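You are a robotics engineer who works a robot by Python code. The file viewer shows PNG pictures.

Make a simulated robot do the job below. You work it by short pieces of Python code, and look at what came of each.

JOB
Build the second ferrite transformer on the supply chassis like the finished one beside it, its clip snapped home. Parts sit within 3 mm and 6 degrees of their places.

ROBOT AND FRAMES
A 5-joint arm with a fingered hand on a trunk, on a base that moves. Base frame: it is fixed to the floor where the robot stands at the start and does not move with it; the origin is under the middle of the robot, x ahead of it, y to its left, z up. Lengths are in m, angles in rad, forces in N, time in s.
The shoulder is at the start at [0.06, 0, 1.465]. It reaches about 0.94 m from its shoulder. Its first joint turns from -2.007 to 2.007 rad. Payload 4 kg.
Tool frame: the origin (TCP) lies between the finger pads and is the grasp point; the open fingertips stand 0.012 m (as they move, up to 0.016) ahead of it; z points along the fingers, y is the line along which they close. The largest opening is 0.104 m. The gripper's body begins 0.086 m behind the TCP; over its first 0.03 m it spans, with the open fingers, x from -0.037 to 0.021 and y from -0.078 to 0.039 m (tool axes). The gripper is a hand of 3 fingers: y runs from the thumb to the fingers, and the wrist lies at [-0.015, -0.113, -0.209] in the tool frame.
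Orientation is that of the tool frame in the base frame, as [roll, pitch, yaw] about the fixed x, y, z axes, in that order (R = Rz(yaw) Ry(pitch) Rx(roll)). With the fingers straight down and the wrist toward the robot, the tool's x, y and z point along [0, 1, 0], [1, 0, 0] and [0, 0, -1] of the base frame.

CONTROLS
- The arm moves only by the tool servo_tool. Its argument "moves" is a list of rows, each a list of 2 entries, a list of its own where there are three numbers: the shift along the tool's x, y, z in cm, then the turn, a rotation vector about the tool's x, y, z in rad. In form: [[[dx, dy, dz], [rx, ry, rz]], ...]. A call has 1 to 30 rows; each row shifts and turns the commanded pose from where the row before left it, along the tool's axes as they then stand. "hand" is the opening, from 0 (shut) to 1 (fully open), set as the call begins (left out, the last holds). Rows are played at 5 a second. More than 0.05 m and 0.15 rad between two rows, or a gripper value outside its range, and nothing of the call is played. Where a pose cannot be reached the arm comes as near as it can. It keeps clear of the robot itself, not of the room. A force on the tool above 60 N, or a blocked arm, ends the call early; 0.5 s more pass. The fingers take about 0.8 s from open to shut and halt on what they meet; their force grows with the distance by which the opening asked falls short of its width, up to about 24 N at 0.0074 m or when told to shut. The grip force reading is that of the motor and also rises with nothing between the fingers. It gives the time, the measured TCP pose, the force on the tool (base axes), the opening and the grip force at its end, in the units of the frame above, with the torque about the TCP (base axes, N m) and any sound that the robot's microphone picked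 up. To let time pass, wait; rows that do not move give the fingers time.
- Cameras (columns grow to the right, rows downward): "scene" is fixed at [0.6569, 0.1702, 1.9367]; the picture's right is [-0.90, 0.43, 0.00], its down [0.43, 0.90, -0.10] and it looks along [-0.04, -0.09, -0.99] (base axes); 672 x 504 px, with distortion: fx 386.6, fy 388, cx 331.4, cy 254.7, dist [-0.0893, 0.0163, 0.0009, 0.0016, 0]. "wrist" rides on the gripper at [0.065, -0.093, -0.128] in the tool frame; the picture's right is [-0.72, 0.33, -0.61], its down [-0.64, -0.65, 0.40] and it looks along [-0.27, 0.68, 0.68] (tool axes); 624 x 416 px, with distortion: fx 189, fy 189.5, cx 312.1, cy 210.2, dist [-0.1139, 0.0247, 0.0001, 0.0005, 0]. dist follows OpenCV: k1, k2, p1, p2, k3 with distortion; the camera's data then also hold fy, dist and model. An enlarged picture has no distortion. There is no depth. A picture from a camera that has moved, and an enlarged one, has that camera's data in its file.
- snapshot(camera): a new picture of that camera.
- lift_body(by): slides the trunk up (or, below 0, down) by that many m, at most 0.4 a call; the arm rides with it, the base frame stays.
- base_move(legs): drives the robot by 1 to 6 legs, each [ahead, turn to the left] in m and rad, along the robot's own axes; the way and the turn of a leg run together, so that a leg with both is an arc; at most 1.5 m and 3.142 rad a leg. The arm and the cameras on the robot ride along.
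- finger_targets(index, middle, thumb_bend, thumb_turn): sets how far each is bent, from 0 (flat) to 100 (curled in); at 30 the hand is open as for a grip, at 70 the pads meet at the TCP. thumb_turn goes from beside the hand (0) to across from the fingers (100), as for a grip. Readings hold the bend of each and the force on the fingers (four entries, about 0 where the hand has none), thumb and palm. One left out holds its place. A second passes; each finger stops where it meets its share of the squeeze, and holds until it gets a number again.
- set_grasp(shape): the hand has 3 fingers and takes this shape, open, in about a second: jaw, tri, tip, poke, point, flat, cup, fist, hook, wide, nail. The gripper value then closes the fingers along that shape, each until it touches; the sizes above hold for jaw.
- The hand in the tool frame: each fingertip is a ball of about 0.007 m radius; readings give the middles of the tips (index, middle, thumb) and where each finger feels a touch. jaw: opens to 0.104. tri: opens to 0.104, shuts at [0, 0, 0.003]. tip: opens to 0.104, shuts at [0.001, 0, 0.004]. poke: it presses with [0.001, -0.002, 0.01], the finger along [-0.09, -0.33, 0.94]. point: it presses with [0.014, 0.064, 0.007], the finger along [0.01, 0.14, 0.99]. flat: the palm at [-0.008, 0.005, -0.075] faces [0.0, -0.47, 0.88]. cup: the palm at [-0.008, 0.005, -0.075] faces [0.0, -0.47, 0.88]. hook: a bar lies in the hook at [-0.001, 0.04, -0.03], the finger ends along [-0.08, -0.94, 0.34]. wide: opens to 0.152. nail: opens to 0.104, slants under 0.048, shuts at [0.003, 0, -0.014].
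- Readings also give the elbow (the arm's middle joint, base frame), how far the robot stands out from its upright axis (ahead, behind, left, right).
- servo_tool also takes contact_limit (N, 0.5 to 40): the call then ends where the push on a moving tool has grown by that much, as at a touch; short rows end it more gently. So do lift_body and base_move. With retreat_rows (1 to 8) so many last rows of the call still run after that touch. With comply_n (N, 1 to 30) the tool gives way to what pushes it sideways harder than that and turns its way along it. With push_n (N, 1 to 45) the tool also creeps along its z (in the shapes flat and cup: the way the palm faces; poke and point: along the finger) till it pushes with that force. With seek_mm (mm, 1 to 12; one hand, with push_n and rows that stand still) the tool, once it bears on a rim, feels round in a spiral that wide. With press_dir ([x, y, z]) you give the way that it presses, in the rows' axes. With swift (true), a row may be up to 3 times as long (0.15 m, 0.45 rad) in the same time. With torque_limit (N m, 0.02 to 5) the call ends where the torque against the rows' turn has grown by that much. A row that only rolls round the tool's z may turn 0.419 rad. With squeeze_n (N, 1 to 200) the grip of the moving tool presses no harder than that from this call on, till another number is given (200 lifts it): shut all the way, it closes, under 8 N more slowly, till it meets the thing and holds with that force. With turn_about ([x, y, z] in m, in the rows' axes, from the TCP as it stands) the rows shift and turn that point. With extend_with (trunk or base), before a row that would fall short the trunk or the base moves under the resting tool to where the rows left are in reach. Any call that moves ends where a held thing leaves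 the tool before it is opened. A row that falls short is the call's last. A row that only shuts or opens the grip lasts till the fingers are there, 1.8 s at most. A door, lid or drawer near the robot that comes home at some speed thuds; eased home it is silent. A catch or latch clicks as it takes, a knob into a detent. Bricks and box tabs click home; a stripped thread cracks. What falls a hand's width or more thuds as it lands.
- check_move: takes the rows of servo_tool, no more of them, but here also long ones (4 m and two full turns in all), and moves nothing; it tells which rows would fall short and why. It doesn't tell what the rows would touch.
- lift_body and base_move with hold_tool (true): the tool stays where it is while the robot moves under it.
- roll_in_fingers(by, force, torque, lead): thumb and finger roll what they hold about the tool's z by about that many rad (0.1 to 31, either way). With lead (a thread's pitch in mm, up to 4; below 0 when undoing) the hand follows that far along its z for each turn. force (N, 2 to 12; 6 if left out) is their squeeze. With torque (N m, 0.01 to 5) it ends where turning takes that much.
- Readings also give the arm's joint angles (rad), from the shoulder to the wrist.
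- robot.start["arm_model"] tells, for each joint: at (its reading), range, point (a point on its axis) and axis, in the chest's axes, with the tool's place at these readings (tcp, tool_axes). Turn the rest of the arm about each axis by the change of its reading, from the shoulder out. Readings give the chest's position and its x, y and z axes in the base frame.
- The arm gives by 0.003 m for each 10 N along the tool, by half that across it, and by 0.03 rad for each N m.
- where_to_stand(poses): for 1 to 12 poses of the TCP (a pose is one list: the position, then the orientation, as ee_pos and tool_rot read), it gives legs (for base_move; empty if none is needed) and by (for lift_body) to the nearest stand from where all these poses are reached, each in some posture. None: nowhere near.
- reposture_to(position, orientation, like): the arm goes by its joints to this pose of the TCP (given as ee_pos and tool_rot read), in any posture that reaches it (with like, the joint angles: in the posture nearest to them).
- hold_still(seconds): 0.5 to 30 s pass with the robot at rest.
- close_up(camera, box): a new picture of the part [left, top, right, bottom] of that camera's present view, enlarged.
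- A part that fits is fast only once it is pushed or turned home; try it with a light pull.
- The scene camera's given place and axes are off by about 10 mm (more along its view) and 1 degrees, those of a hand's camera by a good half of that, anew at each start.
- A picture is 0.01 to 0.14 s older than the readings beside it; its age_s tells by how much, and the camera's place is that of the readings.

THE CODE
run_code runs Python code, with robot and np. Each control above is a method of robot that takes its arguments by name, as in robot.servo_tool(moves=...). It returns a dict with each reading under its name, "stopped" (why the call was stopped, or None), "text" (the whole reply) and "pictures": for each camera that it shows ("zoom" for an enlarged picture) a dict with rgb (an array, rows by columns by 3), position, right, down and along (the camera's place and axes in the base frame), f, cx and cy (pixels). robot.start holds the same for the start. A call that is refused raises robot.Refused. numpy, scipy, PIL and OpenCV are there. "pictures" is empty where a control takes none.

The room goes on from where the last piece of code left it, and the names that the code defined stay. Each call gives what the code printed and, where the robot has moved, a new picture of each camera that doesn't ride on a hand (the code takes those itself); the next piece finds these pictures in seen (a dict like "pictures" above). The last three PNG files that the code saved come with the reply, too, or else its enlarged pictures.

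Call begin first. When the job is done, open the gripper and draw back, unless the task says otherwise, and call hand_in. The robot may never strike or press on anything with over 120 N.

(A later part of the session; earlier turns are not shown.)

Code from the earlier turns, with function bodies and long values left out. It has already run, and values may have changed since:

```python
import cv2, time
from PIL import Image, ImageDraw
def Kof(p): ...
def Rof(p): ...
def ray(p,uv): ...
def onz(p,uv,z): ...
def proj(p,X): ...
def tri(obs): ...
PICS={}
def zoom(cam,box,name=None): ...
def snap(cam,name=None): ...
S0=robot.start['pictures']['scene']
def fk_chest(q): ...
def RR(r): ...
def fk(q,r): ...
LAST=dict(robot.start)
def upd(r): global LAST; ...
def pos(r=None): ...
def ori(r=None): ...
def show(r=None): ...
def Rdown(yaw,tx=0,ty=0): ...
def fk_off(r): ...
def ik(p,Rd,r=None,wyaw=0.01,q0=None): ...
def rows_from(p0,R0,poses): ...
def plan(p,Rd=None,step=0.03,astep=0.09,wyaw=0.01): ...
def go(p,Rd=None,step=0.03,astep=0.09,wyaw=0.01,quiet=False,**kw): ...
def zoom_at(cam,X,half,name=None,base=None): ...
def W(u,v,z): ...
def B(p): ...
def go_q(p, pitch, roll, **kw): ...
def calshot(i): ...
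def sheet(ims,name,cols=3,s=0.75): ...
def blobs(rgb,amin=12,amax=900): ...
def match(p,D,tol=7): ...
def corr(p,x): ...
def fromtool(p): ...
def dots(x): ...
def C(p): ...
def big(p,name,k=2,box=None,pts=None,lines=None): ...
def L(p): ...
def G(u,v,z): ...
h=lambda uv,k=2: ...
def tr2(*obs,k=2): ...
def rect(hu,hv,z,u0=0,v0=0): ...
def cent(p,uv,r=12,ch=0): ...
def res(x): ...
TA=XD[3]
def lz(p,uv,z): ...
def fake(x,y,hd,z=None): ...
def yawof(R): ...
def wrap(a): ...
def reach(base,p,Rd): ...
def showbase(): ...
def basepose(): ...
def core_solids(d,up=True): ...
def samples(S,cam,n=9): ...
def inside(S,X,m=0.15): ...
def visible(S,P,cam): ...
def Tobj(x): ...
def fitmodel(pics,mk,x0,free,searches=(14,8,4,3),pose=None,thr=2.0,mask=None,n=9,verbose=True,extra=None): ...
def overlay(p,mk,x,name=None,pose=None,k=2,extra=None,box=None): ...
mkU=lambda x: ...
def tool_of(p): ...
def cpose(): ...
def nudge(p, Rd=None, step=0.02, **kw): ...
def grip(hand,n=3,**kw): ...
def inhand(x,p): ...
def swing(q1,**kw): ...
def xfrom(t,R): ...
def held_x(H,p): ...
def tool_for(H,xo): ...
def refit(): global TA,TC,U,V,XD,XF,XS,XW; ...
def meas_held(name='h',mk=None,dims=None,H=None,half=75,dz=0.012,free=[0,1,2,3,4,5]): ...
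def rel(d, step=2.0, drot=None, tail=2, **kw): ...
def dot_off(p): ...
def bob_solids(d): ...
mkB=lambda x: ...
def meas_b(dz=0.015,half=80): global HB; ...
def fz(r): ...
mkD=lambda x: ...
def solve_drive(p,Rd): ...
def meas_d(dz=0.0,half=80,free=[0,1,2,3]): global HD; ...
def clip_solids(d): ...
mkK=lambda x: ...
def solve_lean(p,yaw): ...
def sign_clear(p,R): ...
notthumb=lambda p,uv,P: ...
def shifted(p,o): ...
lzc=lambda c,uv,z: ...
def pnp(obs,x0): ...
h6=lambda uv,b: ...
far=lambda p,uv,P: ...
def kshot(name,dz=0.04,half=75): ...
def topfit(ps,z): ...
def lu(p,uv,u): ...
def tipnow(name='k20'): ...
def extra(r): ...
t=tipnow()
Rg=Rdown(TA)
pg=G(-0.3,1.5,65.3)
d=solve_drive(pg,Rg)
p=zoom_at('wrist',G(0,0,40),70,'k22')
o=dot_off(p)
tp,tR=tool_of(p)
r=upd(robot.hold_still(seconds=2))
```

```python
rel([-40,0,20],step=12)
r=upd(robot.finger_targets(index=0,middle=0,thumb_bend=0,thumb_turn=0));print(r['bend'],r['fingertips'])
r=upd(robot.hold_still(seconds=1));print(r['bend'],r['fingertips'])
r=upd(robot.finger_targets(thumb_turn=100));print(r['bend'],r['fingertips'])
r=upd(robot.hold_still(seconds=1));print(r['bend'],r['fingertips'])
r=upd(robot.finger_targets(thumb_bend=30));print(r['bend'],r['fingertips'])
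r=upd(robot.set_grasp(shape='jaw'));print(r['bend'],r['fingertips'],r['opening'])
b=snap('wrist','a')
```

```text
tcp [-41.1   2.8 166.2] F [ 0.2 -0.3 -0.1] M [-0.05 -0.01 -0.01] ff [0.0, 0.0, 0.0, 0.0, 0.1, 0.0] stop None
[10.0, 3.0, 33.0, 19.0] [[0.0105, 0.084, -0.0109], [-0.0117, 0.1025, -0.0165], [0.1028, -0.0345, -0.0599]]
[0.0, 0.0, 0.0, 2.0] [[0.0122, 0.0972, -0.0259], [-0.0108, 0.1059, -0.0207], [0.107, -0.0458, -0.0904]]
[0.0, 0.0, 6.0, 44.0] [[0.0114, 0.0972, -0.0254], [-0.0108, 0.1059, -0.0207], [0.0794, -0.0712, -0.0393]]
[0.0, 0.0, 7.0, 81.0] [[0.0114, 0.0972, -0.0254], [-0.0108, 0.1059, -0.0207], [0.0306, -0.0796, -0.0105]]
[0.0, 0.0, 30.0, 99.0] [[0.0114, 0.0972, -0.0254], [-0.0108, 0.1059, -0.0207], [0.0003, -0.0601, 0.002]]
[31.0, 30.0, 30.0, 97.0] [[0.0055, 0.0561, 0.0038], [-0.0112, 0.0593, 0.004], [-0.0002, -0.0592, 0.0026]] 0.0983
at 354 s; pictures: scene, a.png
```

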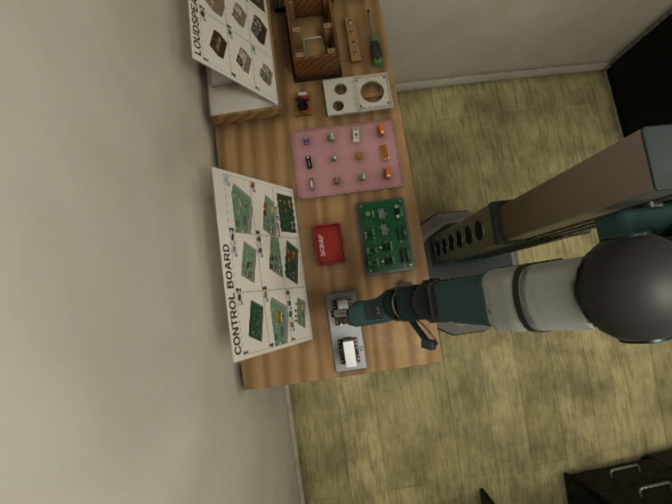

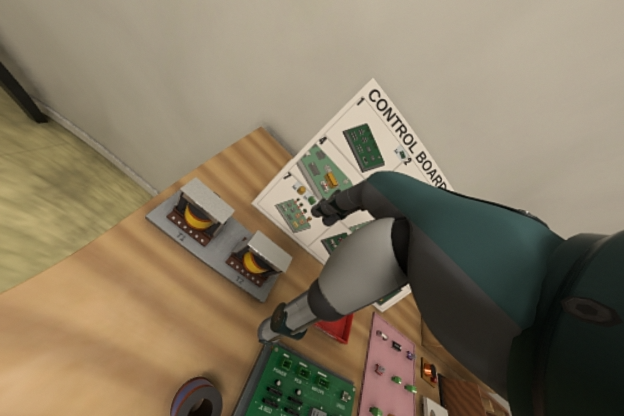

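```python
grip(0.38,n=8)
go(pg+[0,0,0.06],Rg,step=0.02)
nudge(pg+[0,0,0.016],Rg,step=0.012)
def tipsnow():
    p=zoom_at('wrist',G(0,0,40),70,'k22');o=dot_off(p);tp,tR=tool_of(p)
    t=L(tp+np.array(LAST['fingertips'])@tR.T)-o;print('tips',t.round(1).tolist());return t
t=tipsnow();cu_=(t[0,0]+t[1,0])/4+t[2,0]/2
r=rel([-0.3-cu_,0,61.3-t[:,2].mean()],step=2,contact_limit=3);extra(r)
t=tipsnow()
```

```text
open 0.0385 gf 0.0 ff [0.1, 0.0, 0.0, 0.0, 0.0, 0.1] tips [[0.0061, 0.0277, 0.0042], [-0.0112, 0.0268, 0.0042], [0.0003, -0.0279, 0.0029]] F [-0.4 -0.  -0.2] None
t 357.8 pos [0.6615 0.222  0.9896] yaw_y -17.63 zax [-0.0069  0.0033 -1.    ] F [-0.3, -0.4, -0.7] M [0.0, 0.0, -0.01] open 0.0384 gf 0.0 stop None
   err mm [-0.8848 -2.6603 -1.6537] deg [ 0.184   0.3973 -0.1274]
  at [-1.64  1.44 82.25] err [-1.34 -0.06  0.95] rot err [ 0.08 -0.24 -0.16] yaw 0.03 F [-1.2 -0.4  0.3] stop None
   dots 6 [0.48 0.39 0.  ] [0.06 0.02 0.  ]
tips [[25.6, 7.2, 78.2], [24.7, -10.1, 78.1], [-30.0, 1.3, 79.2]]
  tcp [-0.6  1.8 66.1] F [ 0.1  0.  -0. ] M [0.02 0.03 0.  ] ff [0.0, 0.0, 0.1, 0.1, 0.1, 0.0] stop None
   dots 6 [0.93 0.78 0.  ] [0.06 0.06 0.  ]
tips [[27.6, 7.1, 61.4], [26.7, -10.2, 61.3], [-28.0, 1.3, 62.4]]
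at 361 s; pictures: scene, k22.png
```

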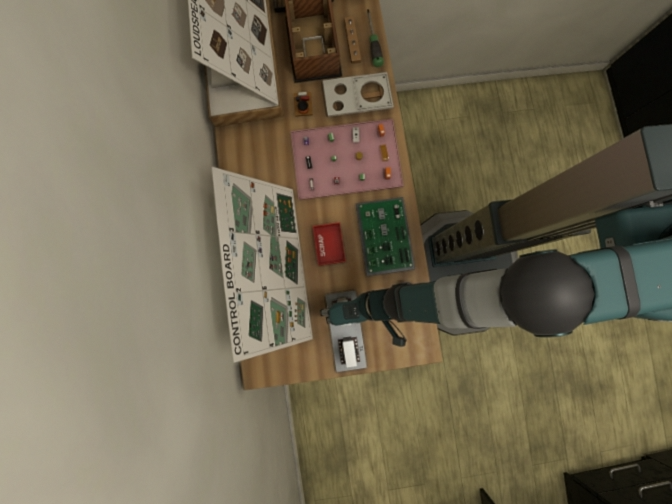

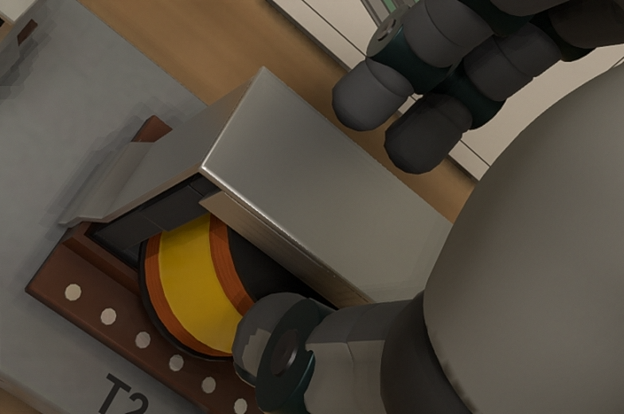

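```python
r=grip(0.0,n=9,squeeze_n=6);extra(r);print(r.get('touch'))
up=0
for i in range(7):
    r=rel([0,0,0.8],step=0.4,tail=3);extra(r);up+=0.8
    if fz(r)<-2.2 or r['stopped']: break
p=zoom_at('wrist',G(0,0,40),70,'k23')
r=rel([0,0,-up*0.7],step=0.8,tail=2);extra(r)
r=grip(0.42,n=6);extra(r)
r=rel([0,0,50],step=6);extra(r)
```

```text
open 0.021 gf 6.2 ff [5.7, 2.9, 0.0, 0.0, 4.7, 0.0] tips [[0.0066, 0.0176, 0.005], [-0.0114, 0.017, 0.0042], [-0.0002, -0.0202, 0.0039]] F [3.9 0.2 0.9] None
[[0.0061, 0.0115, 0.0053], [-0.0112, 0.0128, 0.004], [0.0002, -0.0154, 0.0026]]
  tcp [ 0.9  0.8 66.1] F [ 4.2 -0.4 -0. ] M [ 0.02 -0.06  0.01] ff [5.9, 3.0, 0.1, 0.1, 4.6, 0.1] stop None
  tcp [ 0.9  0.8 66.1] F [ 4.4 -0.8 -0.2] M [ 0.01 -0.05  0.01] ff [5.9, 3.0, 0.1, 0.1, 4.7, 0.0] stop None
  tcp [ 0.7  0.7 67.4] F [ 5.   0.8 -2.5] M [ 0.01 -0.01  0.01] ff [5.9, 2.9, 0.0, 0.1, 4.0, 0.0] stop None
  tcp [ 0.2  0.4 65.7] F [ 3.3 -0.6  0.1] M [ 0.02 -0.03  0.01] ff [5.6, 2.7, 0.1, 0.0, 5.0, 0.1] stop None
open 0.0445 gf 0.0 ff [0.0, 0.0, 0.0, 0.0, 0.0, 0.0] tips [[0.0062, 0.0293, 0.0034], [-0.0118, 0.0294, 0.0037], [-0.0001, -0.0301, 0.0039]] F [-0.4 -0.7 -0.3] None
  tcp [ -1.7  -0.6 116.7] F [-0.3  0.   0. ] M [-0.    0.01  0.01] ff [0.1, 0.0, 0.0, 0.0, 0.0, 0.0] stop None
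at 373 s; pictures: scene, k23.png
```

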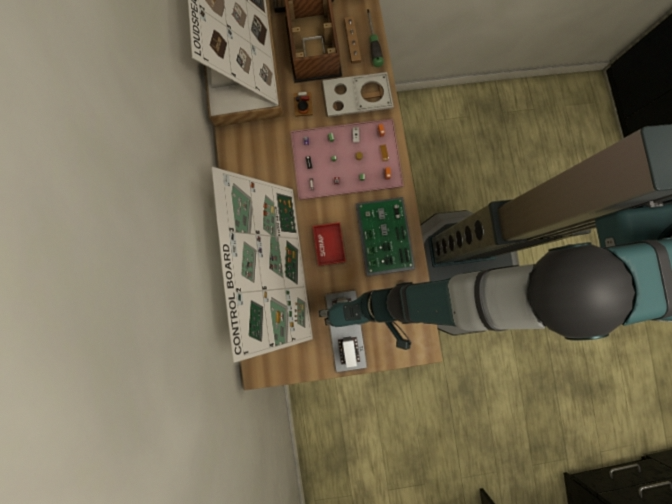

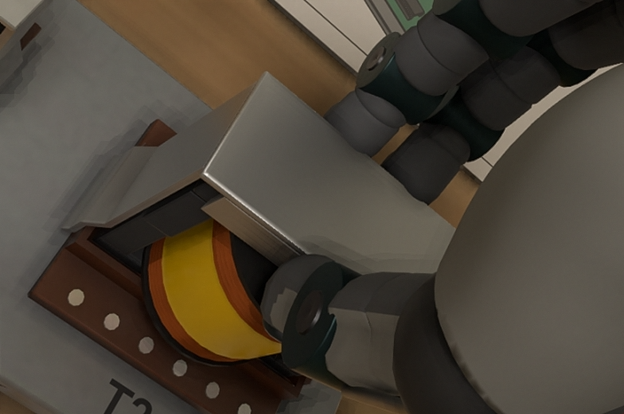

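```python
go(G(-60,-45,140),Rdown(0,-0.3),step=0.02,hand=1.0)
go(G(-70,-65,85),Rdown(0,-0.4),step=0.015,contact_limit=5)
upd(robot.hold_still(seconds=0.5))
b=snap('wrist');p=zoom_at('wrist',G(0,50,28),105,base=b);PICS['f1']=p;big(p,'a.png')
go(G(-70,-65,190),Rdown(0,-0.2),step=0.025)
swing(np.radians(10))
upd(robot.hold_still(seconds=1));print(L(pos()),LAST['opening'])
ps=zoom_at('scene',G(0,50,35),58);PICS['f2']=ps;big(ps,'b.png',k=1.5)
mk=lambda x:[('b',[0,0,-0.4],[12.8,32,0.4])]
for v0 in(0,104): print('clip top',fitmodel([ps],mk,[0,v0,63,0,0,0],[0,1,3],searches=(4,3,2),n=20,verbose=False).round(2))
S1=snap('scene');a=S0['rgb'].astype(float);c=S1['rgb'].astype(float)
df=np.clip(np.abs(a-c).sum(2)*2,0,255).astype(np.uint8)
Image.fromarray(cv2.resize(np.hstack([S0['rgb'][:400,180:460],S1['rgb'][:400,180:460],np.dstack([df[:400,180:460]]*3)]),None,fx=1.6,fy=1.6)).save('c.png')
```

```text
t 374.3 pos [0.5925 0.1999 1.0062] yaw_y -22.77 zax [ 0.2733 -0.109  -0.9557] F [0.5, -0.2, 1.0] M [0.02, 0.01, 0.0] open 0.0971 gf 0.1 stop None
   err mm [1.1237 1.3959 0.2463] deg [ 0.2944 -0.0366  0.1105]
t 377.3 pos [0.5735 0.1814 0.9495] yaw_y -25.18 zax [ 0.3523 -0.1693 -0.9204] F [0.0, -0.2, -0.1] M [-0.05, 0.04, 0.03] open 0.0971 gf 0.1 stop None
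   err mm [-2.2709 -1.0895 -1.4537] deg [-0.1935 -0.0095 -0.0668]
t 380.2 pos [0.5772 0.1824 1.056 ] yaw_y -25.22 zax [ 0.1847 -0.0847 -0.9791] F [-0.7, -0.6, 1.0] M [0.03, 0.01, 0.02] open 0.0972 gf 0.1 stop None
   err mm [ 1.4291 -0.0895  0.0463] deg [-0.0102 -0.287  -0.0155]
t 387.5 pos [0.3493 0.8256 1.0549] yaw_y 61.03 zax [ 0.0984  0.1777 -0.9791] F [0.0, -0.9, -0.9] M [-0.01, 0.04, 0.01] open 0.0972 gf 0.0 stop None
[0.18, 1.009, 0.0, 2.128, 0.0, -0.846, 0.002]
[-480.8985  478.855   188.8463] 0.0972
clip top [ 0.38  0.24 63.    0.45  0.    0.  ]
clip top [  0.05 103.72  63.     0.38   0.     0.  ]
at 390 s; pictures: scene, a.png, b.png, c.png
```

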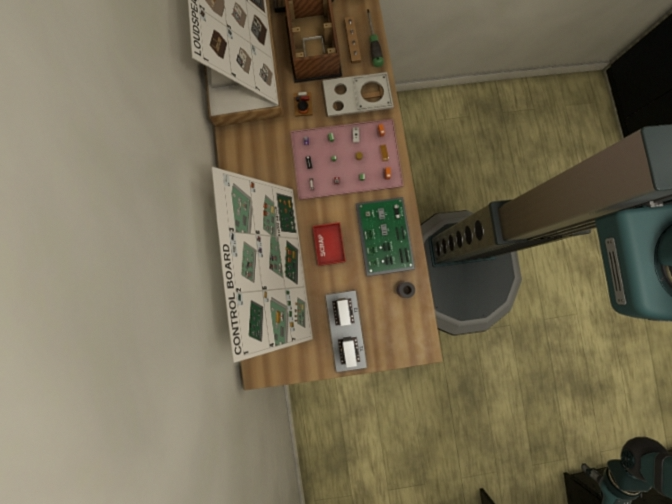

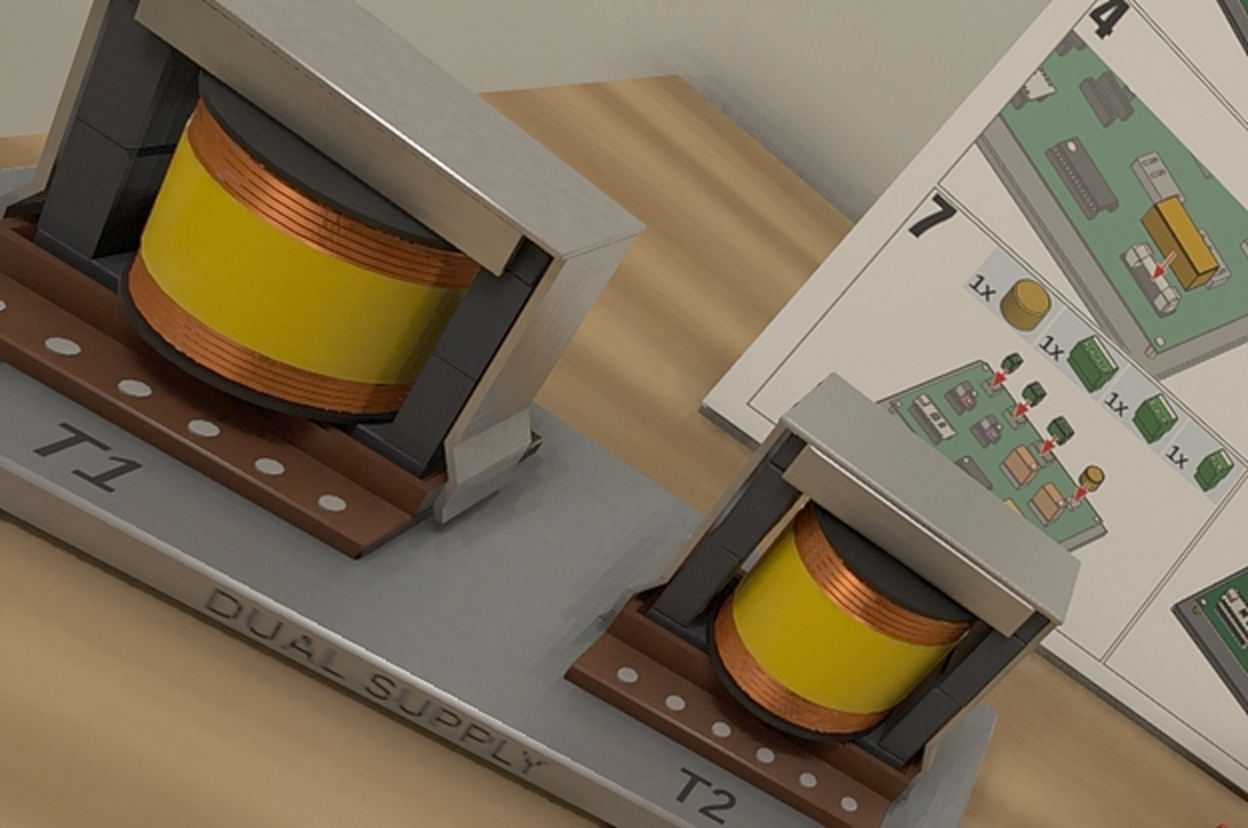

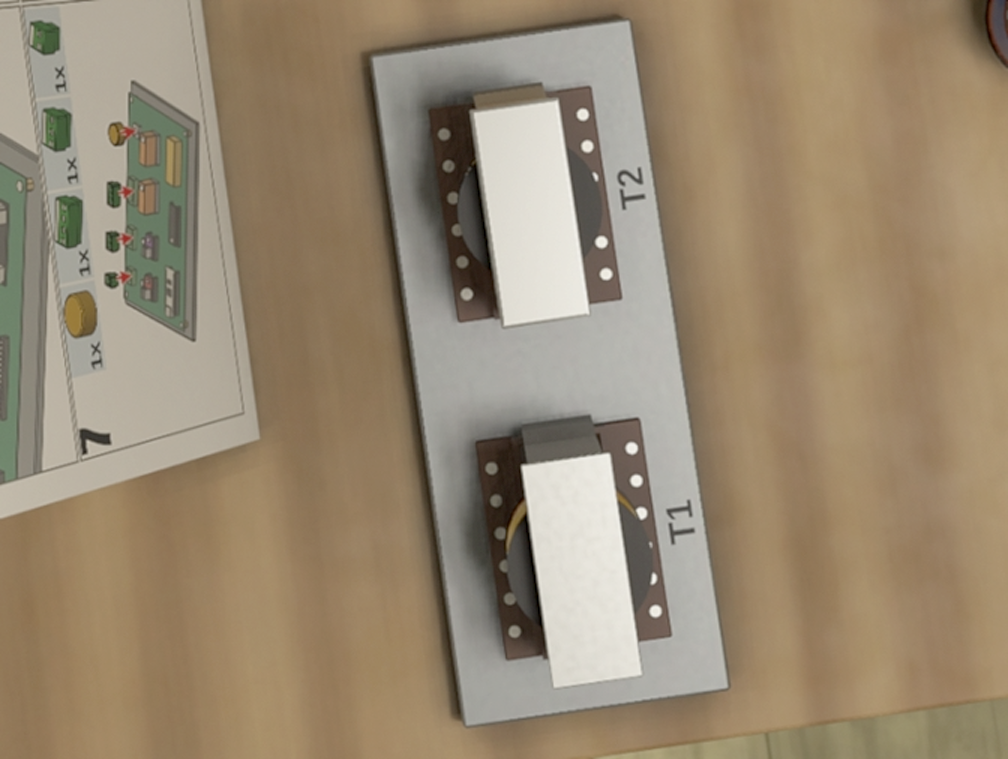

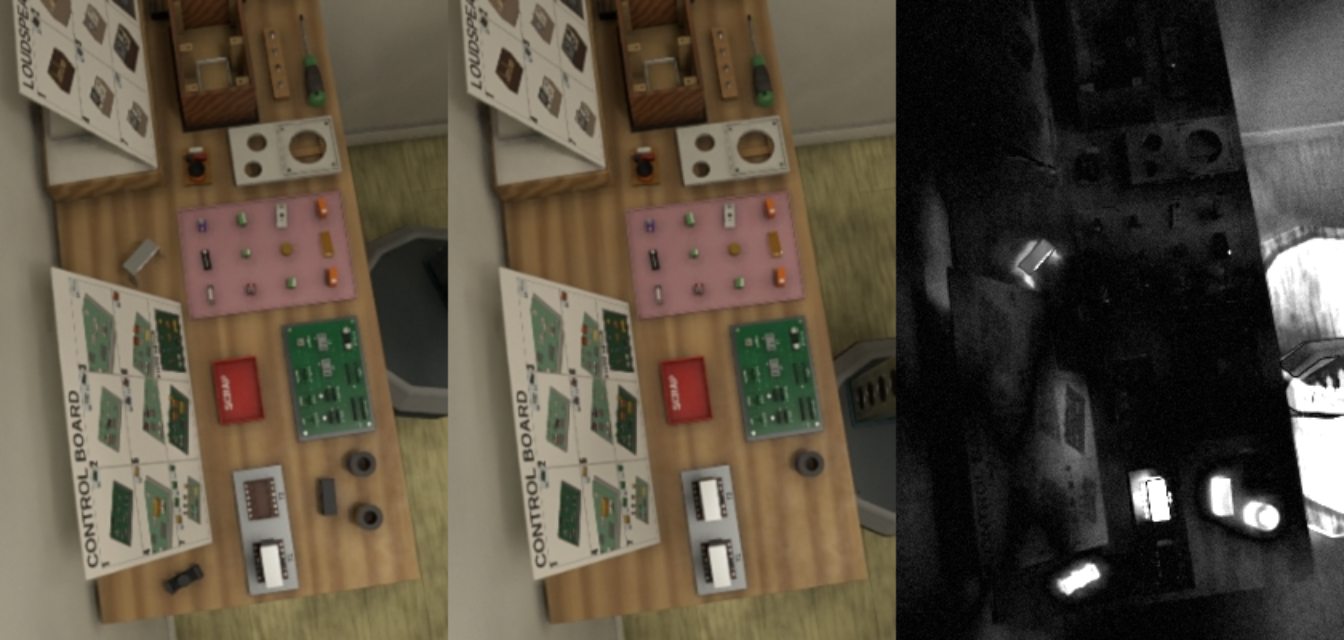

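Request:
hand_in()

```text
Handed in.
```

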